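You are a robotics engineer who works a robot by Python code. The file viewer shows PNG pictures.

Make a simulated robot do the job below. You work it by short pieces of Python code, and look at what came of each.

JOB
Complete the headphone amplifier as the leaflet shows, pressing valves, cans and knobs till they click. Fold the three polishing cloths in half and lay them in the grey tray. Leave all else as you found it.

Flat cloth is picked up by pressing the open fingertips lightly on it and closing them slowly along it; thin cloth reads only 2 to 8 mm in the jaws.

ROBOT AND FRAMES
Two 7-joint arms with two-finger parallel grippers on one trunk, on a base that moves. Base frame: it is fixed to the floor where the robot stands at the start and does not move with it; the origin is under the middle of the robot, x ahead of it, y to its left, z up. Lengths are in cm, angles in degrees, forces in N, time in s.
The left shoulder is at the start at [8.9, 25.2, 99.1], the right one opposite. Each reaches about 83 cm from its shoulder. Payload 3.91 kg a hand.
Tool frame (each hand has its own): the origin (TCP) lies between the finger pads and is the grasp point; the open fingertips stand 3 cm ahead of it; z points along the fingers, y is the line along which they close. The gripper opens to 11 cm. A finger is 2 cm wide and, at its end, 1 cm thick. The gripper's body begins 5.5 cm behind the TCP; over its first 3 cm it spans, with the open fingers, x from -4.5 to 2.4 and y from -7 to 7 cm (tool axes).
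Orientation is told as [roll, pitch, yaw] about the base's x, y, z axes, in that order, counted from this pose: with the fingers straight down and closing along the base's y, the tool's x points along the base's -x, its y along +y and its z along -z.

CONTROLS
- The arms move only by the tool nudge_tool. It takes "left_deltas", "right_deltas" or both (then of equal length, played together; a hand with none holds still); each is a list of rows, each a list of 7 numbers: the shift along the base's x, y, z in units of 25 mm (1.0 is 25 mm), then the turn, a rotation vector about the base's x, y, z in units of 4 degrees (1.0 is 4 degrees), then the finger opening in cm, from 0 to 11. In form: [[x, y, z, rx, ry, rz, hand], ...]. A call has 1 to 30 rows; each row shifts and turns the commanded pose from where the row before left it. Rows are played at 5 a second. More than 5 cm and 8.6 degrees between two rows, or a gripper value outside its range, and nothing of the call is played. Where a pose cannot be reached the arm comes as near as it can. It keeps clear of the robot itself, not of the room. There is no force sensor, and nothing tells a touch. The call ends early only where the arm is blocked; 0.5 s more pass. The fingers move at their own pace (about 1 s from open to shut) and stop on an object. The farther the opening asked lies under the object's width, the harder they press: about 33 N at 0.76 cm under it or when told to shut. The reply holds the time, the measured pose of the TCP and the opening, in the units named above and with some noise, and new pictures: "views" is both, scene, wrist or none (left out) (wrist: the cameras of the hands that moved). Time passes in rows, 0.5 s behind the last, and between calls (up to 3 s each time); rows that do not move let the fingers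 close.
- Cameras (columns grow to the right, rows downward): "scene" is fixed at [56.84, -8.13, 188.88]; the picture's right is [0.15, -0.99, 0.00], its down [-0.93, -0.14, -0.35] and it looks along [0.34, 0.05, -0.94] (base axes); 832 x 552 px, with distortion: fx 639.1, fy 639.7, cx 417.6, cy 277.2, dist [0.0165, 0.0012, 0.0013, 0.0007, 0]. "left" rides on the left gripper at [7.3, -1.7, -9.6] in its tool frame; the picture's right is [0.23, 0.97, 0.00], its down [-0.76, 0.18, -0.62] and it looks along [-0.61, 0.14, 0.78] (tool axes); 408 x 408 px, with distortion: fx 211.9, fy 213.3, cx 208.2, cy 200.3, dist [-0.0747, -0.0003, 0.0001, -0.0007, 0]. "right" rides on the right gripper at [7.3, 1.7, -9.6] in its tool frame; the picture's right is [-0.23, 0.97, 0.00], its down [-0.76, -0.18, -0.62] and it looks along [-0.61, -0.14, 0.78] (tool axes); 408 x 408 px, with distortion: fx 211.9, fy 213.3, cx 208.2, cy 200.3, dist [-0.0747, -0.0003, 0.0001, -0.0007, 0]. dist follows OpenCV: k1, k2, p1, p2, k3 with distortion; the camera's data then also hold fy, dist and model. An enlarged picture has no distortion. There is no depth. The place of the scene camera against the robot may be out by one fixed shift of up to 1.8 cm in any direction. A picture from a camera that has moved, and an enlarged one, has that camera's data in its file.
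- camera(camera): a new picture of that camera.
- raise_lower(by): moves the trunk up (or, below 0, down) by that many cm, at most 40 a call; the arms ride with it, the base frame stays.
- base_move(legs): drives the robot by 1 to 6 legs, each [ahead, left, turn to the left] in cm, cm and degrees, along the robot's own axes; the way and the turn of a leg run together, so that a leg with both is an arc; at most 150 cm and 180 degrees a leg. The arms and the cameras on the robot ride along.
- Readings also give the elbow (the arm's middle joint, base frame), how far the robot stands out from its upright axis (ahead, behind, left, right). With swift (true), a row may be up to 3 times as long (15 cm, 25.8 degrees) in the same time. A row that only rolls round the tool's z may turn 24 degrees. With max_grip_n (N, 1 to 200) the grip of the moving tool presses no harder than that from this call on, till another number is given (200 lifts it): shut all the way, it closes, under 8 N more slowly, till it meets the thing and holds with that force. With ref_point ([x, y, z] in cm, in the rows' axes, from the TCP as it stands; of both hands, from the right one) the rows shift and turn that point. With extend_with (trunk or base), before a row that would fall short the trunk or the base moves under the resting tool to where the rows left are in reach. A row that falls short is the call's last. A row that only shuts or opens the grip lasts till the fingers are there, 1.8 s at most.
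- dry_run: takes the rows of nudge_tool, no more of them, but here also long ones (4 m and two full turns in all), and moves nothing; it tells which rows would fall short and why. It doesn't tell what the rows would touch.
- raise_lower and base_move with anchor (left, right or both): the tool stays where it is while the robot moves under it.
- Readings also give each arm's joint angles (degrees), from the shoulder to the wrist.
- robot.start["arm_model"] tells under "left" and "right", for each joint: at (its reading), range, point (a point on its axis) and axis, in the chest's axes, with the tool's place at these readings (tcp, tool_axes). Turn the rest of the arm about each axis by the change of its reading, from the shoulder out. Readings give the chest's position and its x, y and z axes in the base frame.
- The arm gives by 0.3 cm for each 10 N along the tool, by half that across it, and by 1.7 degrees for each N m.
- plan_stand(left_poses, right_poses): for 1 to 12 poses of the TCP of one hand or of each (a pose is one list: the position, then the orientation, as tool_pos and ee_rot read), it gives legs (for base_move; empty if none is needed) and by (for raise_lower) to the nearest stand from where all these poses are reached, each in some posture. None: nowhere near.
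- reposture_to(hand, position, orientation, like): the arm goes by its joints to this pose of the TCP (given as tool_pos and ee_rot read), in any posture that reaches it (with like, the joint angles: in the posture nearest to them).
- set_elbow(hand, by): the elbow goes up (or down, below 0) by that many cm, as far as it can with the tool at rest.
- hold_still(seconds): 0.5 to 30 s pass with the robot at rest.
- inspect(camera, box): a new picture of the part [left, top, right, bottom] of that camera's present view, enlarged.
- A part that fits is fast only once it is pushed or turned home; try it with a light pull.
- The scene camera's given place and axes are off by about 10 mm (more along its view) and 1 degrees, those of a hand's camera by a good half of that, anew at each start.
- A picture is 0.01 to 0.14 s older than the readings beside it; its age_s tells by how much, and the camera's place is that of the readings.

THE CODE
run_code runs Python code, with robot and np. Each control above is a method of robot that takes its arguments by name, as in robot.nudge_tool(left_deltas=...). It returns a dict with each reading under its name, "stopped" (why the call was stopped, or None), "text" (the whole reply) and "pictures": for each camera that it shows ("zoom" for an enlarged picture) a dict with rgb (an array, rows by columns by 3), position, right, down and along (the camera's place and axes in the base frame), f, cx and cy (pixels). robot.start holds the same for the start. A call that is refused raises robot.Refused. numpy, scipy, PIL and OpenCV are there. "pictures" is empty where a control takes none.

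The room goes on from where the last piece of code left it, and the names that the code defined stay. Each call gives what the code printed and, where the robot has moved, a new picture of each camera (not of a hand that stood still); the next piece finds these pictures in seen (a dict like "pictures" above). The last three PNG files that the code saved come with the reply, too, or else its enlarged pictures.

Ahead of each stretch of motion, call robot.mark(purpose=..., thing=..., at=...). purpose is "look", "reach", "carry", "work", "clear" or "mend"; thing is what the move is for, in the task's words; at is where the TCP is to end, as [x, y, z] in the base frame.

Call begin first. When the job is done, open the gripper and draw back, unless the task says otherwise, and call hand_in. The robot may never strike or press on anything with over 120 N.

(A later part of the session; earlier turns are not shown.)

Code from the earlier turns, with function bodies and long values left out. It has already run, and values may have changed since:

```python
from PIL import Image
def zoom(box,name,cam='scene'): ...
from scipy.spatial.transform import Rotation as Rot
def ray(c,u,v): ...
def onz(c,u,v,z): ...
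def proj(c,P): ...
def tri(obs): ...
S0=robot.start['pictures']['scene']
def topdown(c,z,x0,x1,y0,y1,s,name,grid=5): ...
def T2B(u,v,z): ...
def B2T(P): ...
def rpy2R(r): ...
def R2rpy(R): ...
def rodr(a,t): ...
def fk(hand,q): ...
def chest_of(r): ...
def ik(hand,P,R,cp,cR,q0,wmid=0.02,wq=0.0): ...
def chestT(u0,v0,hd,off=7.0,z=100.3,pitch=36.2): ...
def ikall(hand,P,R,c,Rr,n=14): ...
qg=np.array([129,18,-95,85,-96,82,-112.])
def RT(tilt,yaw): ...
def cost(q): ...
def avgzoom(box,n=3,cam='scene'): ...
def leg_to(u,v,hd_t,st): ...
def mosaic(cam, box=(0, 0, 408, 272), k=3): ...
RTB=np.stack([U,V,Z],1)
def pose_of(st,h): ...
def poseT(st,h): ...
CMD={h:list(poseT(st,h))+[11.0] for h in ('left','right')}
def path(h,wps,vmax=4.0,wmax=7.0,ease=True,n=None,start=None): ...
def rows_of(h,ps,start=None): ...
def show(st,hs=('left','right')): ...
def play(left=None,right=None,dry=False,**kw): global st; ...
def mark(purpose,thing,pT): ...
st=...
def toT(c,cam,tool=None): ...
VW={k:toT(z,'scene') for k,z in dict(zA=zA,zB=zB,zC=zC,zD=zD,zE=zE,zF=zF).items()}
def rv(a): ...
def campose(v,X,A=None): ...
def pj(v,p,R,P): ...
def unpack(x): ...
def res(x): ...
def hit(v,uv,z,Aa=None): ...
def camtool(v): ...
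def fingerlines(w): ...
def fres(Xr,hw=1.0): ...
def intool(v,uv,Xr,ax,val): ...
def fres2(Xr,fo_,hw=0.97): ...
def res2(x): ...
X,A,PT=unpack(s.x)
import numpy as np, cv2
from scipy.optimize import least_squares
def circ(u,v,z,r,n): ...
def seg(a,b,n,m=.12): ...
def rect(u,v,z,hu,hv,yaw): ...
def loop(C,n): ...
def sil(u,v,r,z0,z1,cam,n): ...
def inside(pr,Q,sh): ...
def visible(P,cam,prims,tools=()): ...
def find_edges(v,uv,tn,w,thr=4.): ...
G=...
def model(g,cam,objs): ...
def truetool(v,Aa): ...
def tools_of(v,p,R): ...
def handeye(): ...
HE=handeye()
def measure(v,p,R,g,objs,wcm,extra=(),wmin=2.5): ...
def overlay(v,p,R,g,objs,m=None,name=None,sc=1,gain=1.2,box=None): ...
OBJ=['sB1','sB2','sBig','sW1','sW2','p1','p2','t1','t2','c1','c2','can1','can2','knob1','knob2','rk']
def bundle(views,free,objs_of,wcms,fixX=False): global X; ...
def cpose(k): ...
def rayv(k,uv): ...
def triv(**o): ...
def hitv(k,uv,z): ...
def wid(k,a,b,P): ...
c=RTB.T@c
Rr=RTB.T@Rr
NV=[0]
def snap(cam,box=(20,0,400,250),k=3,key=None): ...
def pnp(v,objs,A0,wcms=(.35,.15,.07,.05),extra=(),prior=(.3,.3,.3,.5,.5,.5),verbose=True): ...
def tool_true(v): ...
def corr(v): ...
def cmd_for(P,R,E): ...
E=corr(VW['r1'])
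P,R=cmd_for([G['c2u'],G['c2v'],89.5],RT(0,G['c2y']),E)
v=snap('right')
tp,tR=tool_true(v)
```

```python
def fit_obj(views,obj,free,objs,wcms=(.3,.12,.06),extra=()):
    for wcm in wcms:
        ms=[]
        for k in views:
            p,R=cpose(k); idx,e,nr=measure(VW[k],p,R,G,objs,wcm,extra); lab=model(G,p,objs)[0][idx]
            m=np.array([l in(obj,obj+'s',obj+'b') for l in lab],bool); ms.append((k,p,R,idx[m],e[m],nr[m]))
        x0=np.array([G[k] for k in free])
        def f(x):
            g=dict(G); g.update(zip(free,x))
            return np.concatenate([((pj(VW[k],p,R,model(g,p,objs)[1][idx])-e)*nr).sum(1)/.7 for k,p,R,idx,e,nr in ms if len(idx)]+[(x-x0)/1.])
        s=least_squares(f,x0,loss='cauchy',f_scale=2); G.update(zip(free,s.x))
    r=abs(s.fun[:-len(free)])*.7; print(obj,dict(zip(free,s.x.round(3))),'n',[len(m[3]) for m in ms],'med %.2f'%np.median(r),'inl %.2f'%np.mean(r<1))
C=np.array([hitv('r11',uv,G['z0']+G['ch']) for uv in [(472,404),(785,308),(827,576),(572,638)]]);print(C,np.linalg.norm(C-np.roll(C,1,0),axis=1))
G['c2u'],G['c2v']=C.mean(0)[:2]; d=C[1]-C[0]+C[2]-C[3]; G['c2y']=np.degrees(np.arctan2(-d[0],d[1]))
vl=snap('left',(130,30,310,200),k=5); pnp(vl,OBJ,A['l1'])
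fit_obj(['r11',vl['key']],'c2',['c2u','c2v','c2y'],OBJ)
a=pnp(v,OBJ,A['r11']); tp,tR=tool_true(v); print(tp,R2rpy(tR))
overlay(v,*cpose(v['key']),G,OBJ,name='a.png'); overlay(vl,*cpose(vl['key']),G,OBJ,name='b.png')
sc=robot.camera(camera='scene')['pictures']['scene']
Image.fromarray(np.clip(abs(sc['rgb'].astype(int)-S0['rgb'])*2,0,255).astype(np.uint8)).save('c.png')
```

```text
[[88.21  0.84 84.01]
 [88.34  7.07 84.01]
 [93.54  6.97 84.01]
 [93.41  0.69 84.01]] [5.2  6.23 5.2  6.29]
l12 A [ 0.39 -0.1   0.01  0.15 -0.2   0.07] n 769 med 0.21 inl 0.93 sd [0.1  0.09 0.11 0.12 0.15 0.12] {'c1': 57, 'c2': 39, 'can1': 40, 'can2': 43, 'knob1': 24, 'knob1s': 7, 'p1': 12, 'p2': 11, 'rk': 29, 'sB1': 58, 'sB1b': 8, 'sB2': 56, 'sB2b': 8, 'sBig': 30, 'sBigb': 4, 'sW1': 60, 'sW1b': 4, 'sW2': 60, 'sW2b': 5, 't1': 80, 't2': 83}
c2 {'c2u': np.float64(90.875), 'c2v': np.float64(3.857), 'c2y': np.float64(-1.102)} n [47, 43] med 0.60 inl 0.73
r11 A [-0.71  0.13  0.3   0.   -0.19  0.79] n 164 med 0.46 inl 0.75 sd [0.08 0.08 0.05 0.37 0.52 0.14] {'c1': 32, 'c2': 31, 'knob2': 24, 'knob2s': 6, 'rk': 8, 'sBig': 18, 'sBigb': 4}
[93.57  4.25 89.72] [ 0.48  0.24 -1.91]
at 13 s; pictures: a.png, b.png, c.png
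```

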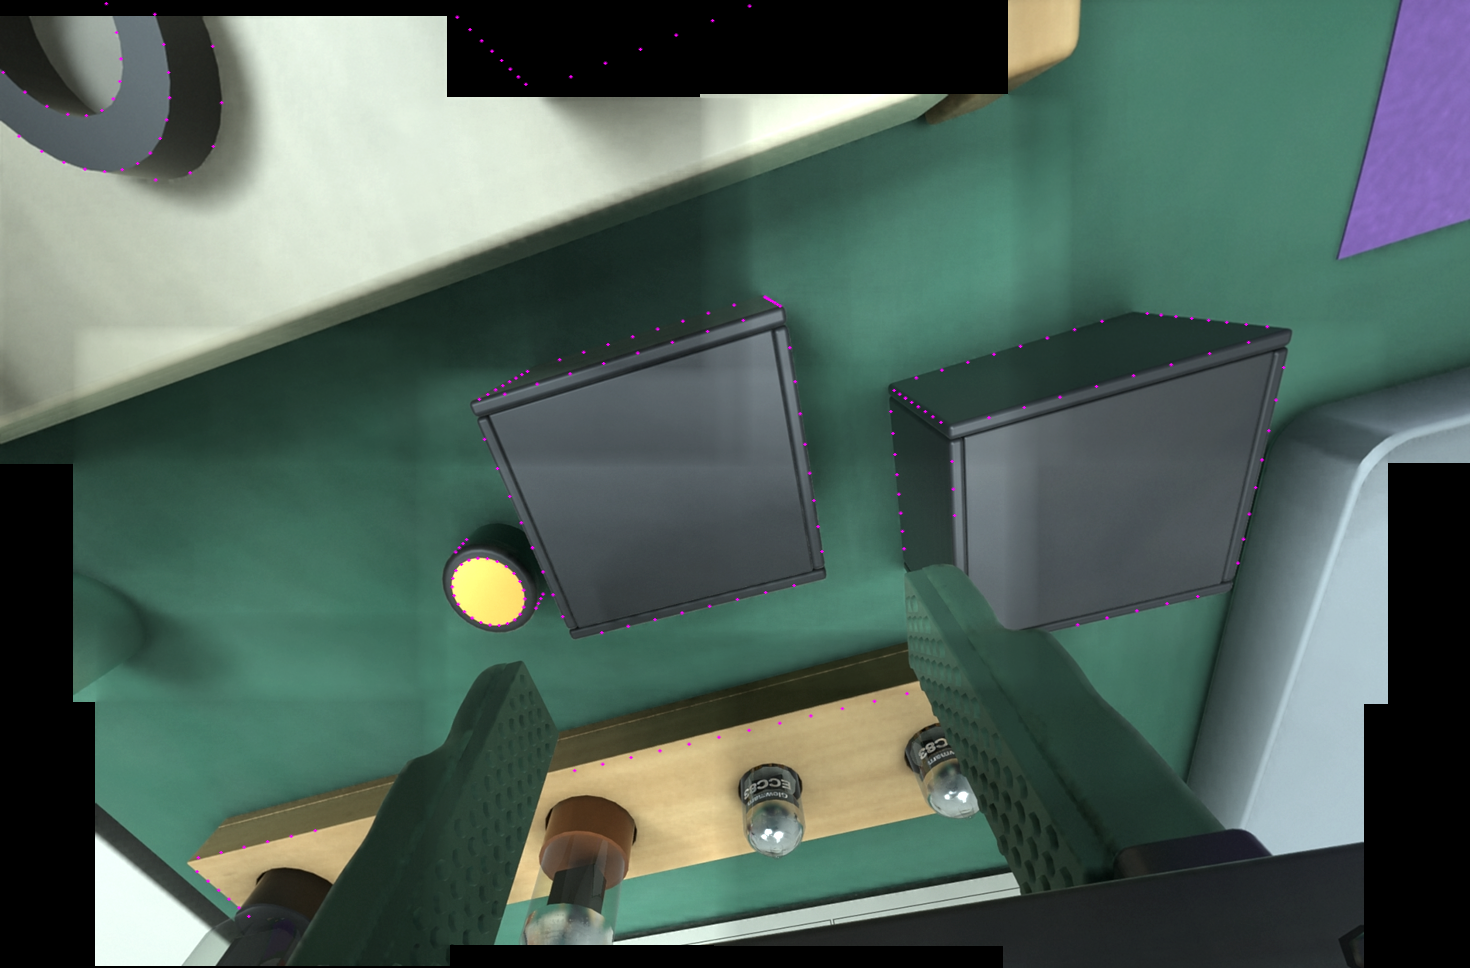

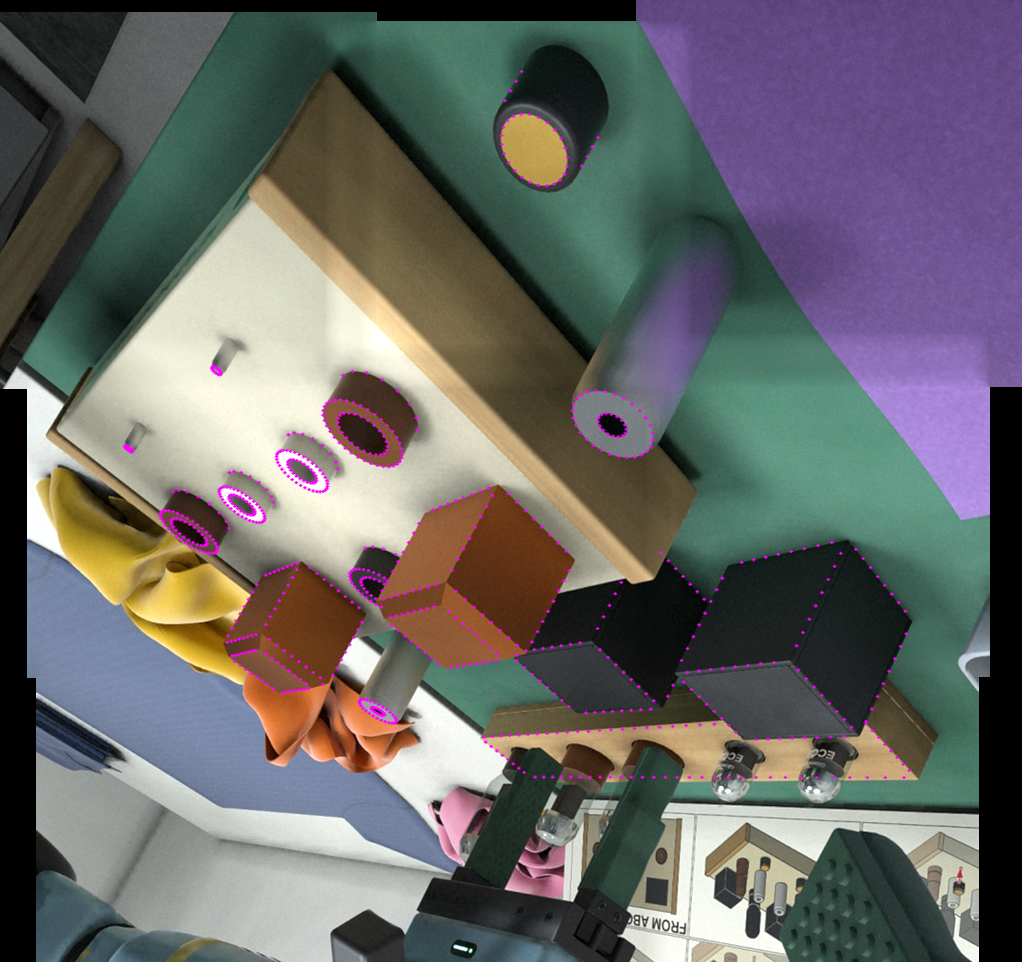

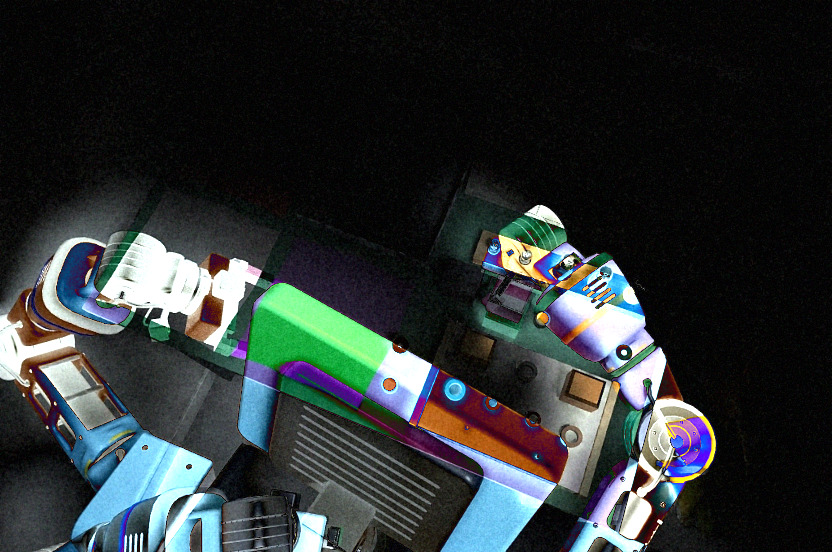

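```python
def Eof(v):
    p,R=tool_true(v); c=CMD[v['cam']]; return p-c[0],R@c[1].T
def grip(h,w,**kw): return play(**{h:[[CMD[h][0],CMD[h][1],w]]},**kw)
E=Eof(v)
P,R=cmd_for([G['c2u'],G['c2v'],84.5],RT(0,G['c2y']),E)
mark('reach','transformer cover',[G['c2u'],G['c2v'],84.5])
play(right=path('right',[(P+[0,0,3.2],R),(P,R)],vmax=2.5))
v=snap('right'); old=np.array([G['c2u'],G['c2v']]); pnp(v,OBJ,A['r11']); tp,tR=tool_true(v); print(tp,R2rpy(tR))
fit_obj([v['key']],'c2',['c2u','c2v','c2y'],OBJ)
overlay(v,*cpose(v['key']),G,OBJ,name='a.png')
if np.abs(tp[:2]-[G['c2u'],G['c2v']]).max()<.25 and np.abs(old-[G['c2u'],G['c2v']]).max()<.1:
    grip('right',0,max_grip_n=25)
    v=snap('right'); pnp(v,[o for o in OBJ],A[v['key']] if v['key'] in A else A['r11']); fit_obj([v['key']],'c2',['c2u','c2v','c2y'],OBJ); print(tool_true(v)[0])
    overlay(v,*cpose(v['key']),G,OBJ,name='b.png')
```

```text
right T [91.55  3.69 84.21] [ 0.2  0.5 -1.8] w 7.59 dcmd [ 0.08 -0.03  0.03] [0.02 0.   0.04] q [ 137.   23.  -99.   86.  -79.   86. -116.]
t 14.1 stopped None chest [ 41.85  13.16 100.17]
r13 A [-0.68  0.12  0.26 -0.18  0.03  0.78] n 121 med 0.34 inl 0.87 sd [0.01 0.03 0.04 0.27 0.21 0.14] {'c1': 13, 'c2': 43, 'sBig': 9, 'sBigb': 6, 't1': 34}
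[90.9   3.79 84.48] [-0.13  0.17 -1.11]
c2 {'c2u': np.float64(90.873), 'c2v': np.float64(3.87), 'c2y': np.float64(-1.336)} n [51] med 0.60 inl 0.84
right T [91.53  3.69 84.14] [ 0.2  0.5 -1.8] w 6.37 dcmd [ 0.06 -0.04 -0.04] [0.02 0.   0.04] q [ 137.   23.  -99.   86.  -79.   86. -116.]
t 14.9 stopped None chest [ 41.81  13.16 100.2 ]
r14 A [-0.64  0.15  0.39 -0.02  0.    0.83] n 124 med 0.43 inl 0.77 sd [0.01 0.03 0.05 0.3  0.2  0.14] {'c1': 15, 'c2': 31, 'sBig': 8, 'sBigb': 6, 't1': 35}
c2 {'c2u': np.float64(90.871), 'c2v': np.float64(3.862), 'c2y': np.float64(-1.351)} n [49] med 0.61 inl 0.63
[90.93  3.83 84.54]
at 15 s; pictures: scene, right, a.png, b.png
```

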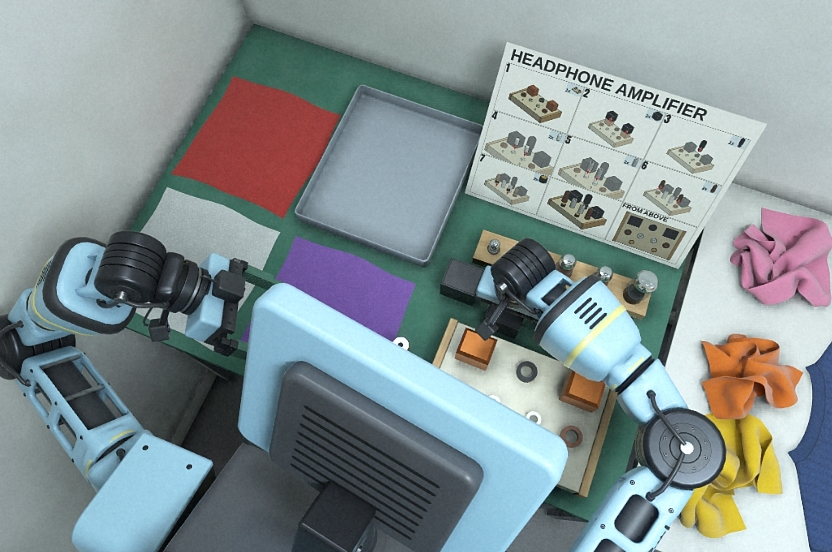

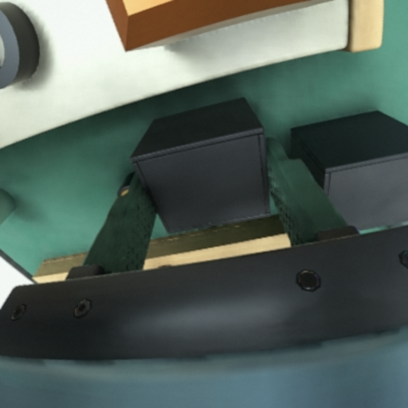

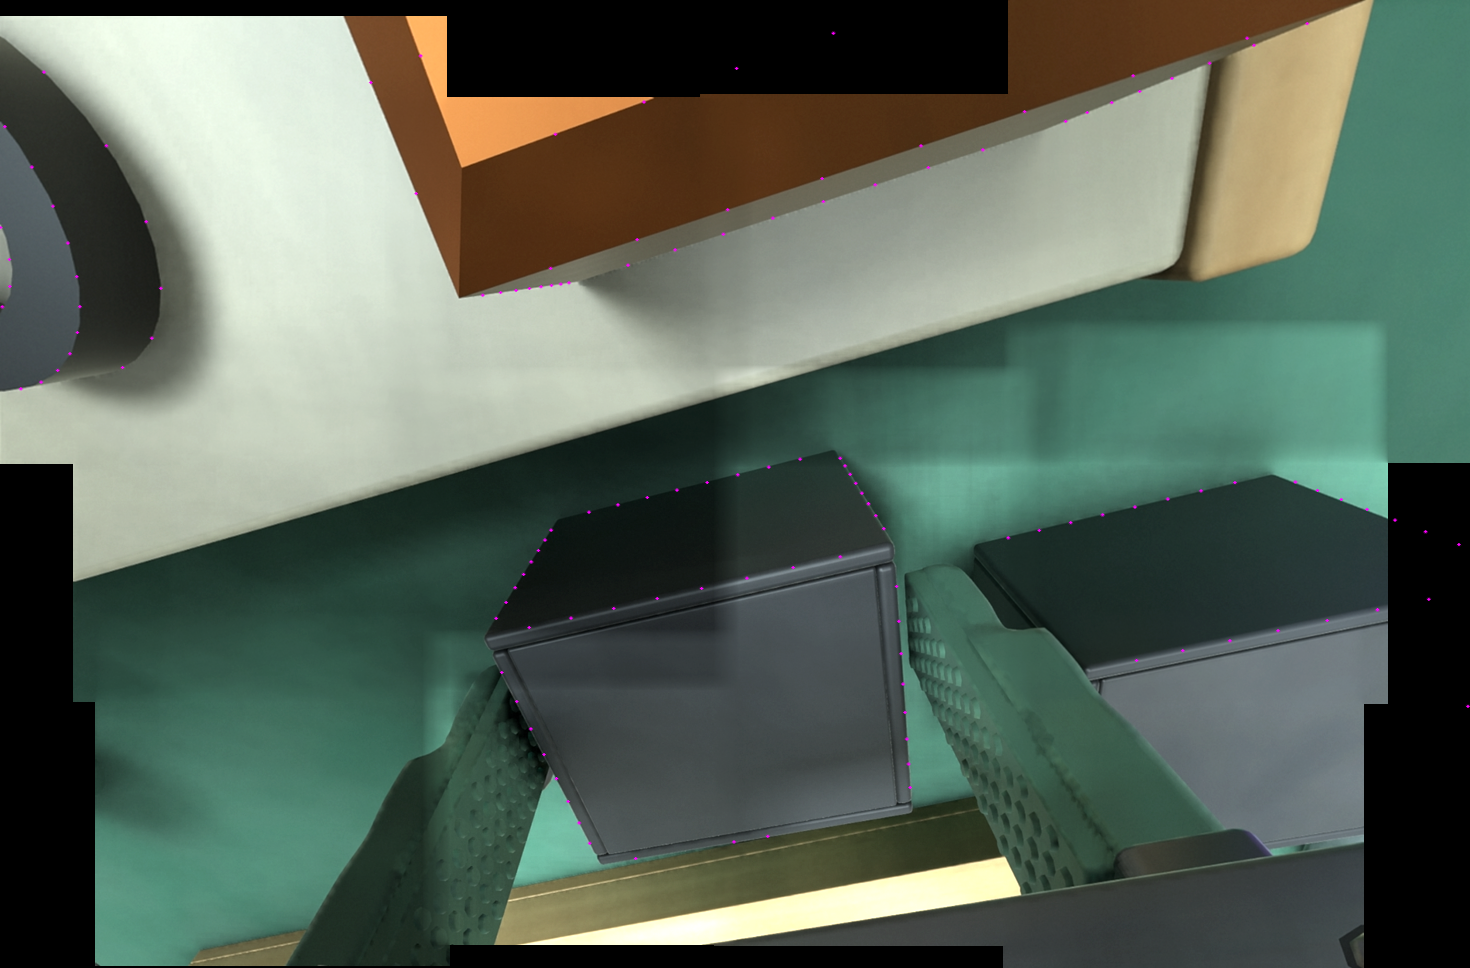

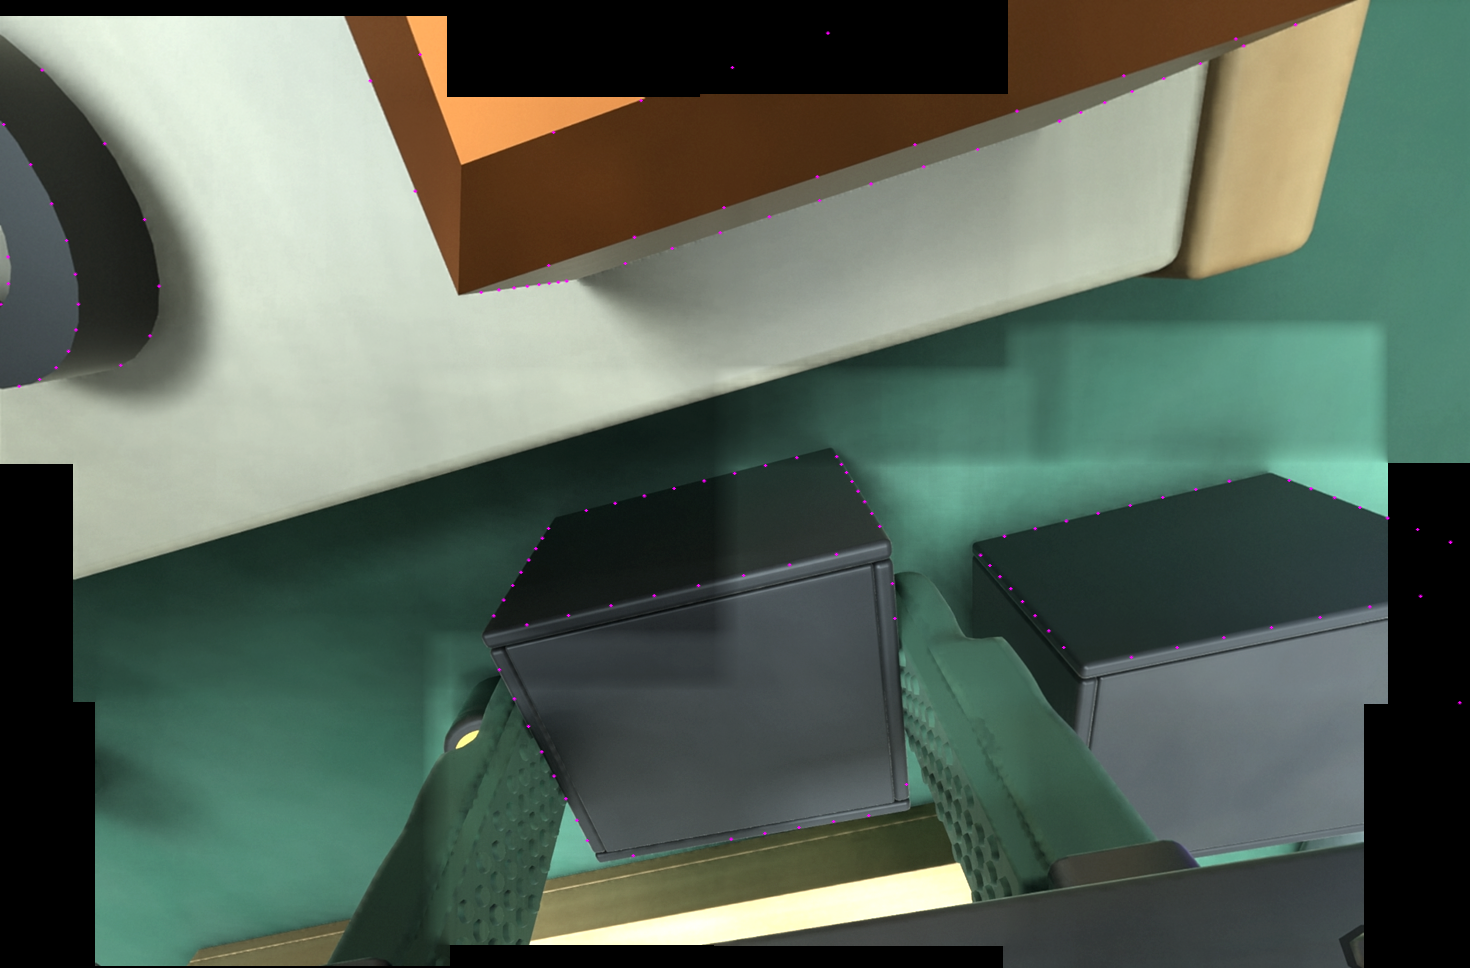

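```python
r=robot.camera(camera='right'); print(r['text'])
def hold_of(v,P,Rp):
    tp,tR=tool_true(v); return tR.T@(np.array(P)-tp),tR.T@Rp
def Rz(a): return Rot.from_euler('z',a,degrees=True).as_matrix()
HOLD=hold_of(v,[G['c2u'],G['c2v'],G['z0']],Rz(G['c2y'])); print(HOLD[0])
def tool_for(P,Rp,H=None):
    H=H or HOLD; tR=Rp@H[1].T; return np.array(P)-tR@H[0],tR
def part_now(v,H=None):
    H=H or HOLD; tp,tR=tool_true(v); Rp=tR@H[1]; return tp+tR@H[0],Rp
Ech=(np.array([-.4,.08,.15]),rv([-.55,-.6,.45]))
P,R=cmd_for(*tool_for([G['t2u'],G['t2v'],89.3],Rz(G['yaw'])),Ech)
p0=CMD['right'][0]
mark('carry','transformer cover',P-[0,0,6.2])
play(right=path('right',[(p0+[0,0,3],None),(p0+[0,-1,8.5],None),(p0+[-2,-6,12],R),(P+[1,1.5,1],R),(P,R)]))
CH=['sB1','sB2','sBig','sW1','sW2','p1','p2','t1','t2']
def heldprim(P,**k): return [dict(u=P[0],v=P[1],z0=P[2]-.1,z1=P[2]+k.pop('h'),**k)]
v=snap('right'); ex=heldprim([G['t2u'],G['t2v'],89.3],h=5.9,hu=2.9,hv=3.4,yaw=0)
pnp(v,CH+['knob2','can2'],A['r1'],extra=ex); Pp,Rp=part_now(v); print(Pp,Rot.from_matrix(Rp).as_euler('xyz',degrees=True))
G.update(c2u=Pp[0],c2v=Pp[1],c2z=Pp[2],c2y=Rot.from_matrix(Rp).as_euler('xyz',degrees=True)[2])
vl=snap('left',(130,70,260,200),k=6); pnp(vl,CH+['can1','knob1','c1'],A['l12'],extra=ex)
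overlay(v,*cpose(v['key']),G,OBJ,name='a.png'); overlay(vl,*cpose(vl['key']),G,OBJ,name='b.png')
```

```text
taken
[0.04 0.03 6.23]
right T [ 82.48 -11.78  95.38] [ 0.3  0.8 -0.9] w 6.34 dcmd [ 0.02 -0.02  0.  ] [-0.3   0.08 -0.19] q [ 148.   52.  -91.  109.  -71.  101. -120.]
t 16.9 stopped None chest [ 41.8   13.15 100.29]
r15 A [-0.48  0.29  0.22 -0.41 -0.1   0.69] n 333 med 0.15 inl 0.97 sd [0.1  0.09 0.09 0.42 0.44 0.11] {'sB1': 3, 'sB1b': 4, 'sB2': 52, 'sB2b': 5, 'sBig': 57, 'sBigb': 7, 'sW1': 54, 'sW1b': 6, 'sW2': 60, 'sW2b': 6, 't1': 47, 't2': 21}
[ 81.95 -11.49  89.37] [-0.27  0.16 -0.55]
l16 A [ 0.37 -0.1   0.02  0.17 -0.2   0.09] n 545 med 0.15 inl 0.97 sd [0.15 0.12 0.17 0.16 0.27 0.14] {'c1': 11, 'can1': 44, 'p1': 13, 'p2': 11, 'sB1': 58, 'sB1b': 8, 'sB2': 58, 'sB2b': 8, 'sBig': 31, 'sBigb': 4, 'sW1': 60, 'sW1b': 5, 'sW2': 60, 'sW2b': 4, 't1': 82, 't2': 69}
at 17 s; pictures: scene, right, a.png, b.png
```

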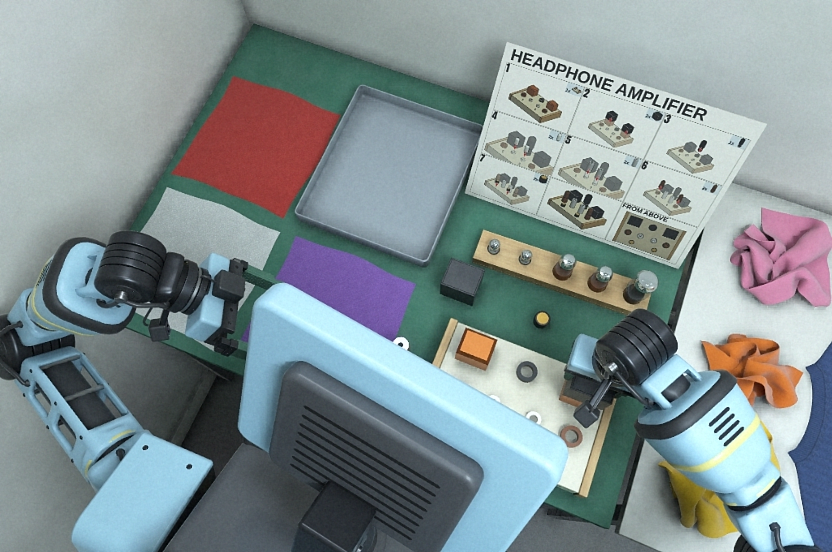

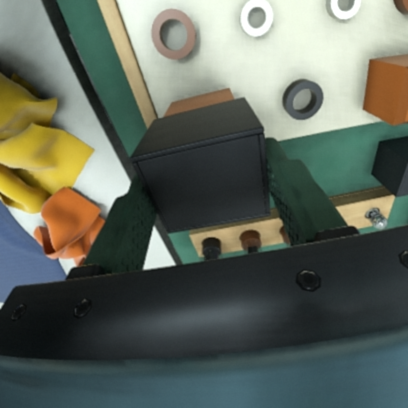

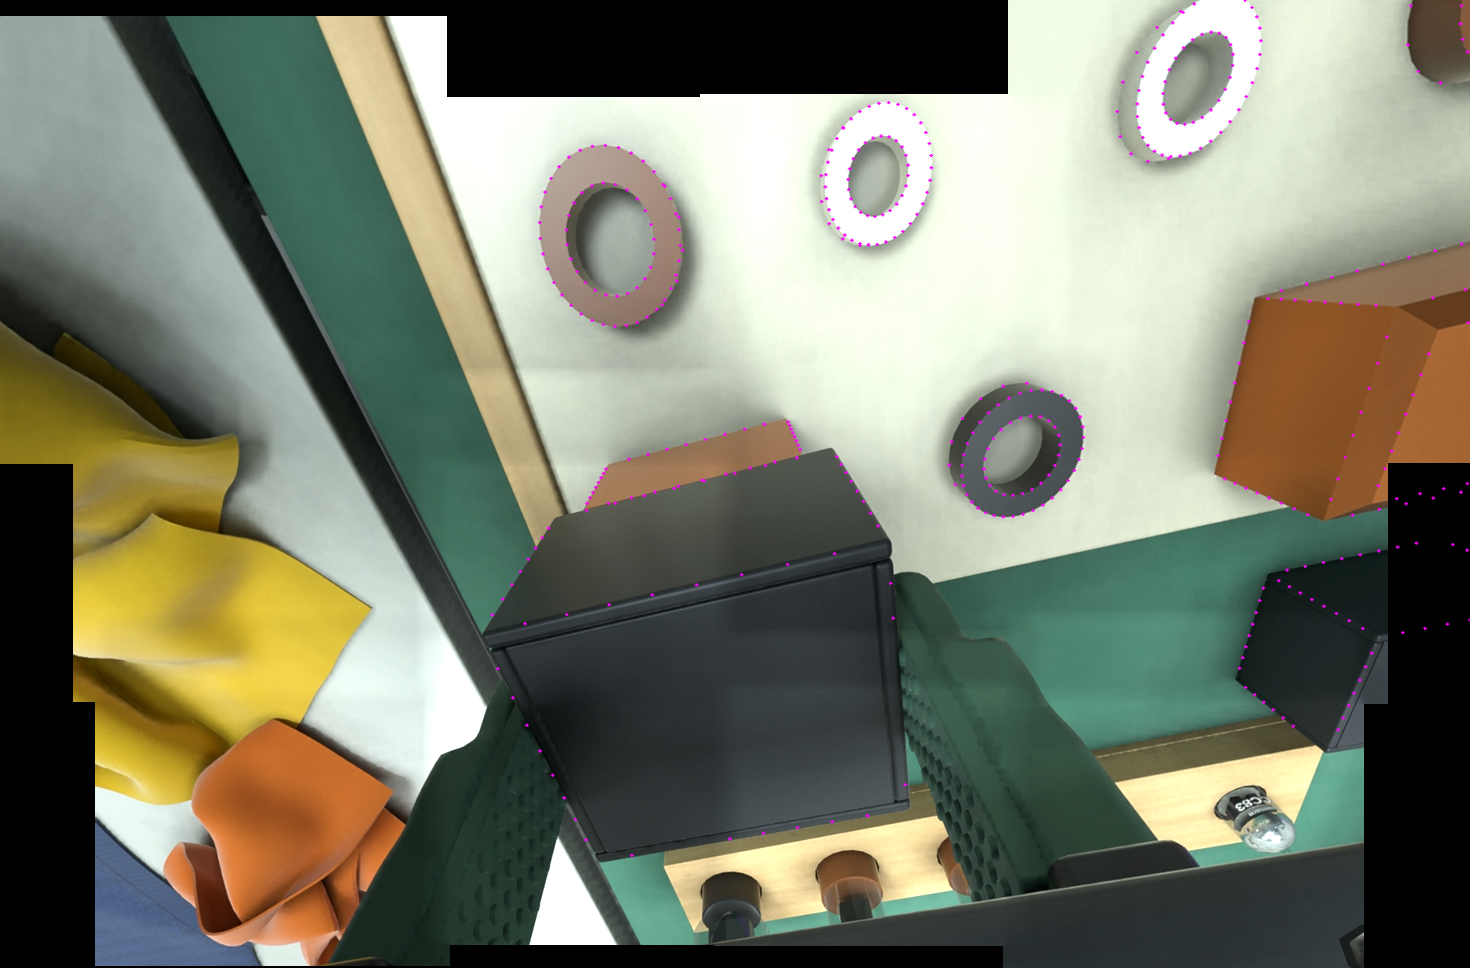

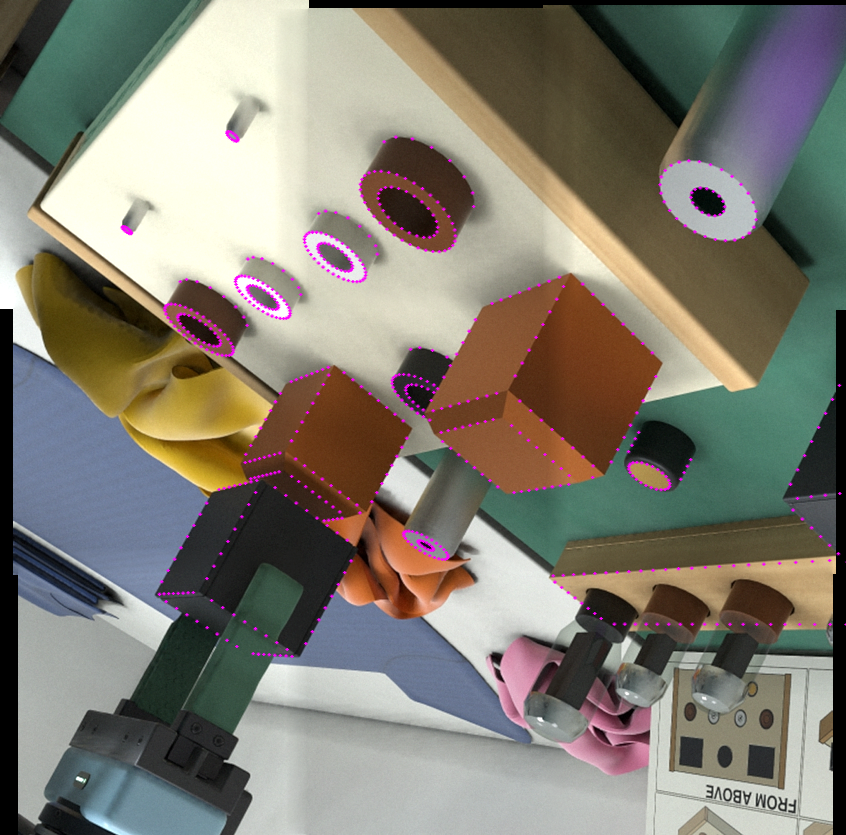

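```python
def eul(R): return Rot.from_matrix(R).as_euler('xyz',degrees=True)
def to_part(P,Rp,v): return cmd_for(*tool_for(P,Rp),Eof(v))
tgt=np.array([G['t2u'],G['t2v'],86.9]); P,R=to_part(tgt,Rz(G['yaw']),v)
mark('carry','transformer cover',P-[0,0,3.8])
play(right=path('right',[(P+[0,0,1.6],R),(P,R)],vmax=1.0))
v=snap('right'); pnp(v,CH,A['r15'],extra=heldprim(tgt,h=5.9,hu=2.9,hv=3.4,yaw=0)); Pp,Rp=part_now(v); print(Pp,eul(Rp))
G.update(c2u=Pp[0],c2v=Pp[1],c2z=Pp[2],c2y=eul(Rp)[2]); fit_obj([v['key']],'c2',['c2u','c2v','c2y','c2z'],OBJ)
if abs(G['c2z']-86.9)<.15 and np.abs(Pp[:2]-tgt[:2]).max()<.1:
    tgt[2]=G['zc']+.03; P,R=to_part(tgt,Rz(G['yaw']),v)
    play(right=path('right',[(P,R)],vmax=1.2))
    v0=v; v=snap('right'); pnp(v,CH,A[v0['key']],extra=heldprim(tgt,h=5.9,hu=2.9,hv=3.4,yaw=0)); Pp,Rp=part_now(v); print(Pp,eul(Rp))
    G.update(c2u=Pp[0],c2v=Pp[1],c2z=Pp[2],c2y=eul(Rp)[2]); fit_obj([v['key']],'c2',['c2u','c2v','c2y','c2z'],OBJ)
overlay(v,*cpose(v['key']),G,OBJ,name='a.png')
```

```text
right T [ 82.54 -11.97  92.89] [ 0.9  0.5 -0.9] w 6.34 dcmd [ 0.05 -0.03 -0.02] [ 0.04 -0.06 -0.19] q [ 147.   53.  -93.  111.  -73.   97. -120.]
t 18.2 stopped None chest [ 41.84  13.15 100.21]
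r17 A [-0.48  0.3   0.26 -0.4  -0.07  0.72] n 267 med 0.20 inl 0.95 sd [0.09 0.08 0.1  0.46 0.52 0.12] {'sB2': 52, 'sB2b': 4, 'sBig': 55, 'sBigb': 7, 'sW1': 39, 'sW1b': 5, 'sW2': 50, 'sW2b': 2, 't1': 28, 't2': 11}
[ 82.05 -11.6   86.92] [ 0.31 -0.05 -0.54]
c2 {'c2u': np.float64(82.032), 'c2v': np.float64(-11.604), 'c2y': np.float64(-0.449), 'c2z': np.float64(86.98)} n [45] med 0.42 inl 0.98
right T [ 82.49 -11.98  89.04] [ 0.8  0.6 -0.9] w 6.34 dcmd [ 0.04 -0.03 -0.03] [ 0.25 -0.02 -0.18] q [ 143.   54.  -95.  114.  -77.   94. -119.]
t 19.4 stopped None chest [ 41.84  13.15 100.21]
r18 A [-0.5   0.31  0.32 -0.31 -0.06  0.77] n 194 med 0.28 inl 0.97 sd [0.06 0.06 0.08 0.45 0.49 0.14] {'sB2': 50, 'sB2b': 4, 'sBig': 56, 'sBigb': 7, 'sW1': 18, 'sW1b': 3, 'sW2': 43, 'sW2b': 2, 't1': 5}
[ 81.99 -11.63  83.14] [ 0.3  -0.02 -0.52]
c2 {'c2u': np.float64(81.97), 'c2v': np.float64(-11.627), 'c2y': np.float64(-0.424), 'c2z': np.float64(83.197)} n [46] med 0.48 inl 0.96
at 19 s; pictures: scene, right, a.png
```

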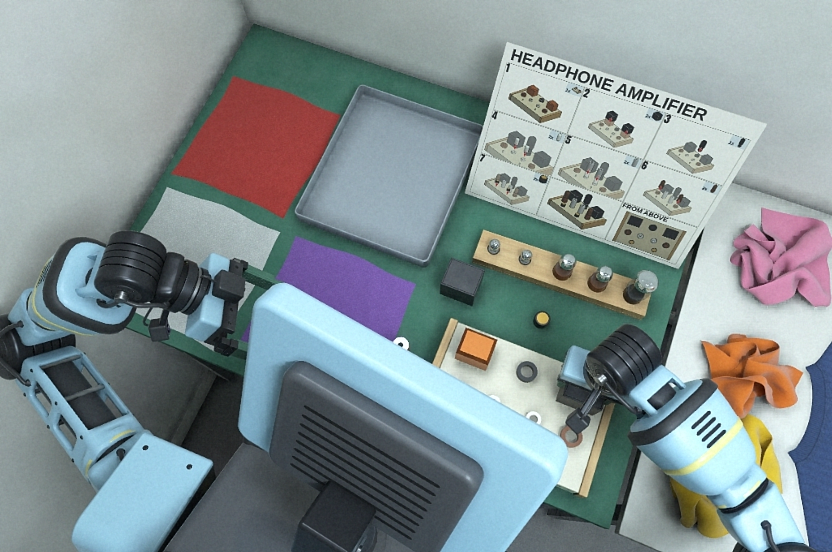

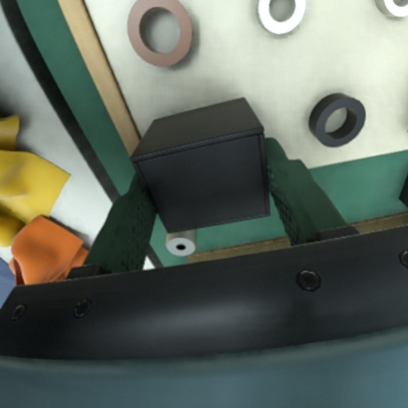

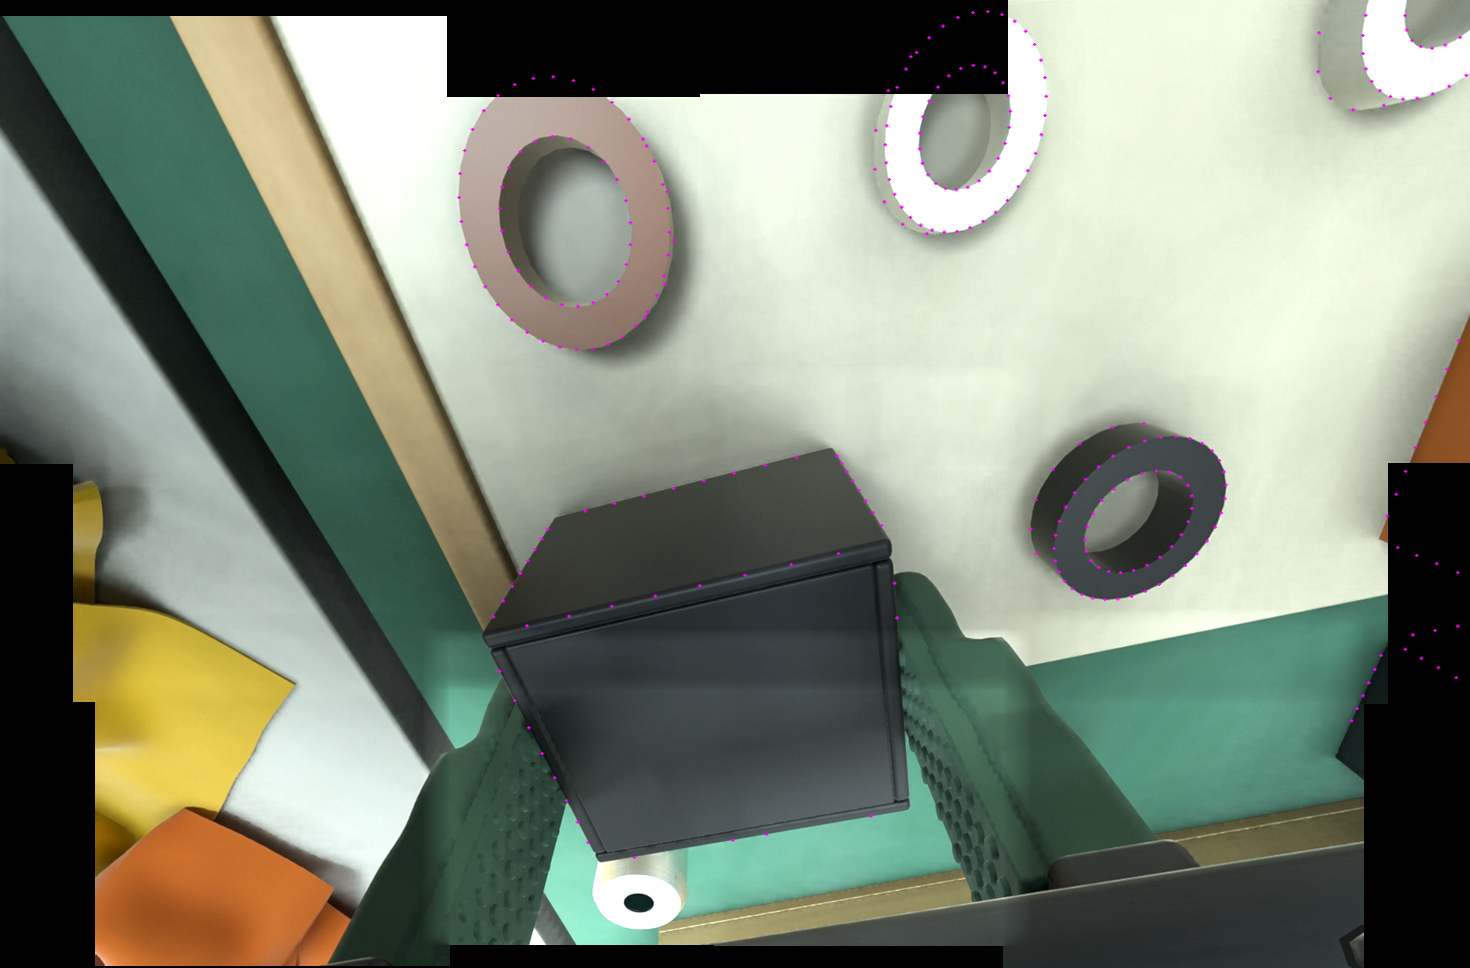

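```python
p0,R0c,_=CMD['right']
mark('carry','transformer cover',p0-[0,0,.3])
play(right=[[p0-[0,0,.3],R0c,0]])
mark('clear','transformer cover',p0+[0,0,4])
play(right=[[p0-[0,0,.3],R0c,7.6]])
G['c2z']=G['zc']
Efar=(np.array([-.62,.1,.3]),rv([-.3,-.4,.7]))
P,R=cmd_for([G['c1u'],G['c1v'],88.5],RT(0,G['c1y']),Efar)
mark('reach','second transformer cover',[G['c1u'],G['c1v'],84.5])
play(right=path('right',[(p0+[0,0,3.5],None),(p0+[1.5,2,5.2],None),(P+[-2,-4,5.5],R),(P+[0,0,2],R),(P,R)]))
v=snap('right'); pnp(v,OBJ,A['r11']); tp,tR=tool_true(v); print(tp,R2rpy(tR))
vl=snap('left',(130,30,310,200),k=5); pnp(vl,OBJ,A['l12'])
fit_obj([v['key'],vl['key']],'c1',['c1u','c1v','c1y'],OBJ); fit_obj([vl['key']],'c2',['c2u','c2v','c2z'],OBJ)
overlay(v,*cpose(v['key']),G,OBJ,name='a.png'); overlay(vl,*cpose(vl['key']),G,OBJ,name='b.png')
```

```text
right T [ 82.5  -11.99  88.97] [ 0.7  0.5 -0.9] w 6.34 dcmd [ 0.05 -0.04  0.2 ] [ 0.14 -0.12 -0.18] q [ 143.   54.  -95.  114.  -77.   94. -119.]
t 19.9 stopped None chest [ 41.82  13.17 100.22]
right T [ 82.49 -11.98  88.74] [ 0.5  0.5 -0.9] w 7.56 dcmd [ 0.04 -0.03 -0.03] [-0.06 -0.12 -0.17] q [ 143.   54.  -95.  114.  -77.   94. -119.]
t 20.5 stopped None chest [ 41.83  13.15 100.21]
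right T [94.47 12.85 88.13] [ 0.6  0.5 -1. ] w 7.56 dcmd [ 0.07 -0.05 -0.07] [ 0.3   0.09 -0.24] q [ 138.    5.  -96.   64.  -76.   91. -120.]
t 23.0 stopped None chest [ 41.79  13.14 100.33]
r19 A [-0.71  0.06  0.31 -0.27  0.08  0.8 ] n 123 med 0.49 inl 0.76 sd [0.07 0.06 0.11 0.41 0.58 0.26] {'c1': 38, 'knob2': 24, 'knob2s': 7, 'rk': 6, 't1': 18}
[93.83 12.9  88.45] [ 0.14  0.16 -0.26]
l20 A [ 0.41 -0.11  0.01  0.17 -0.2   0.06] n 763 med 0.23 inl 0.94 sd [0.09 0.08 0.11 0.12 0.14 0.11] {'c1': 55, 'c2': 71, 'can1': 44, 'can2': 42, 'knob1': 24, 'knob1s': 8, 'knob2': 24, 'knob2s': 8, 'p1': 12, 'p2': 10, 'rk': 32, 'sB1': 58, 'sB1b': 8, 'sB2': 56, 'sB2b': 8, 'sBig': 31, 'sBigb': 4, 'sW1': 60, 'sW1b': 5, 'sW2': 59, 'sW2b': 7, 't1': 88}
c1 {'c1u': np.float64(93.786), 'c1v': np.float64(12.986), 'c1y': np.float64(-0.614)} n [56, 64] med 0.39 inl 0.88
c2 {'c2u': np.float64(81.956), 'c2v': np.float64(-11.587), 'c2z': np.float64(83.086)} n [71] med 0.22 inl 1.00
at 23 s; pictures: scene, right, a.png, b.png
```

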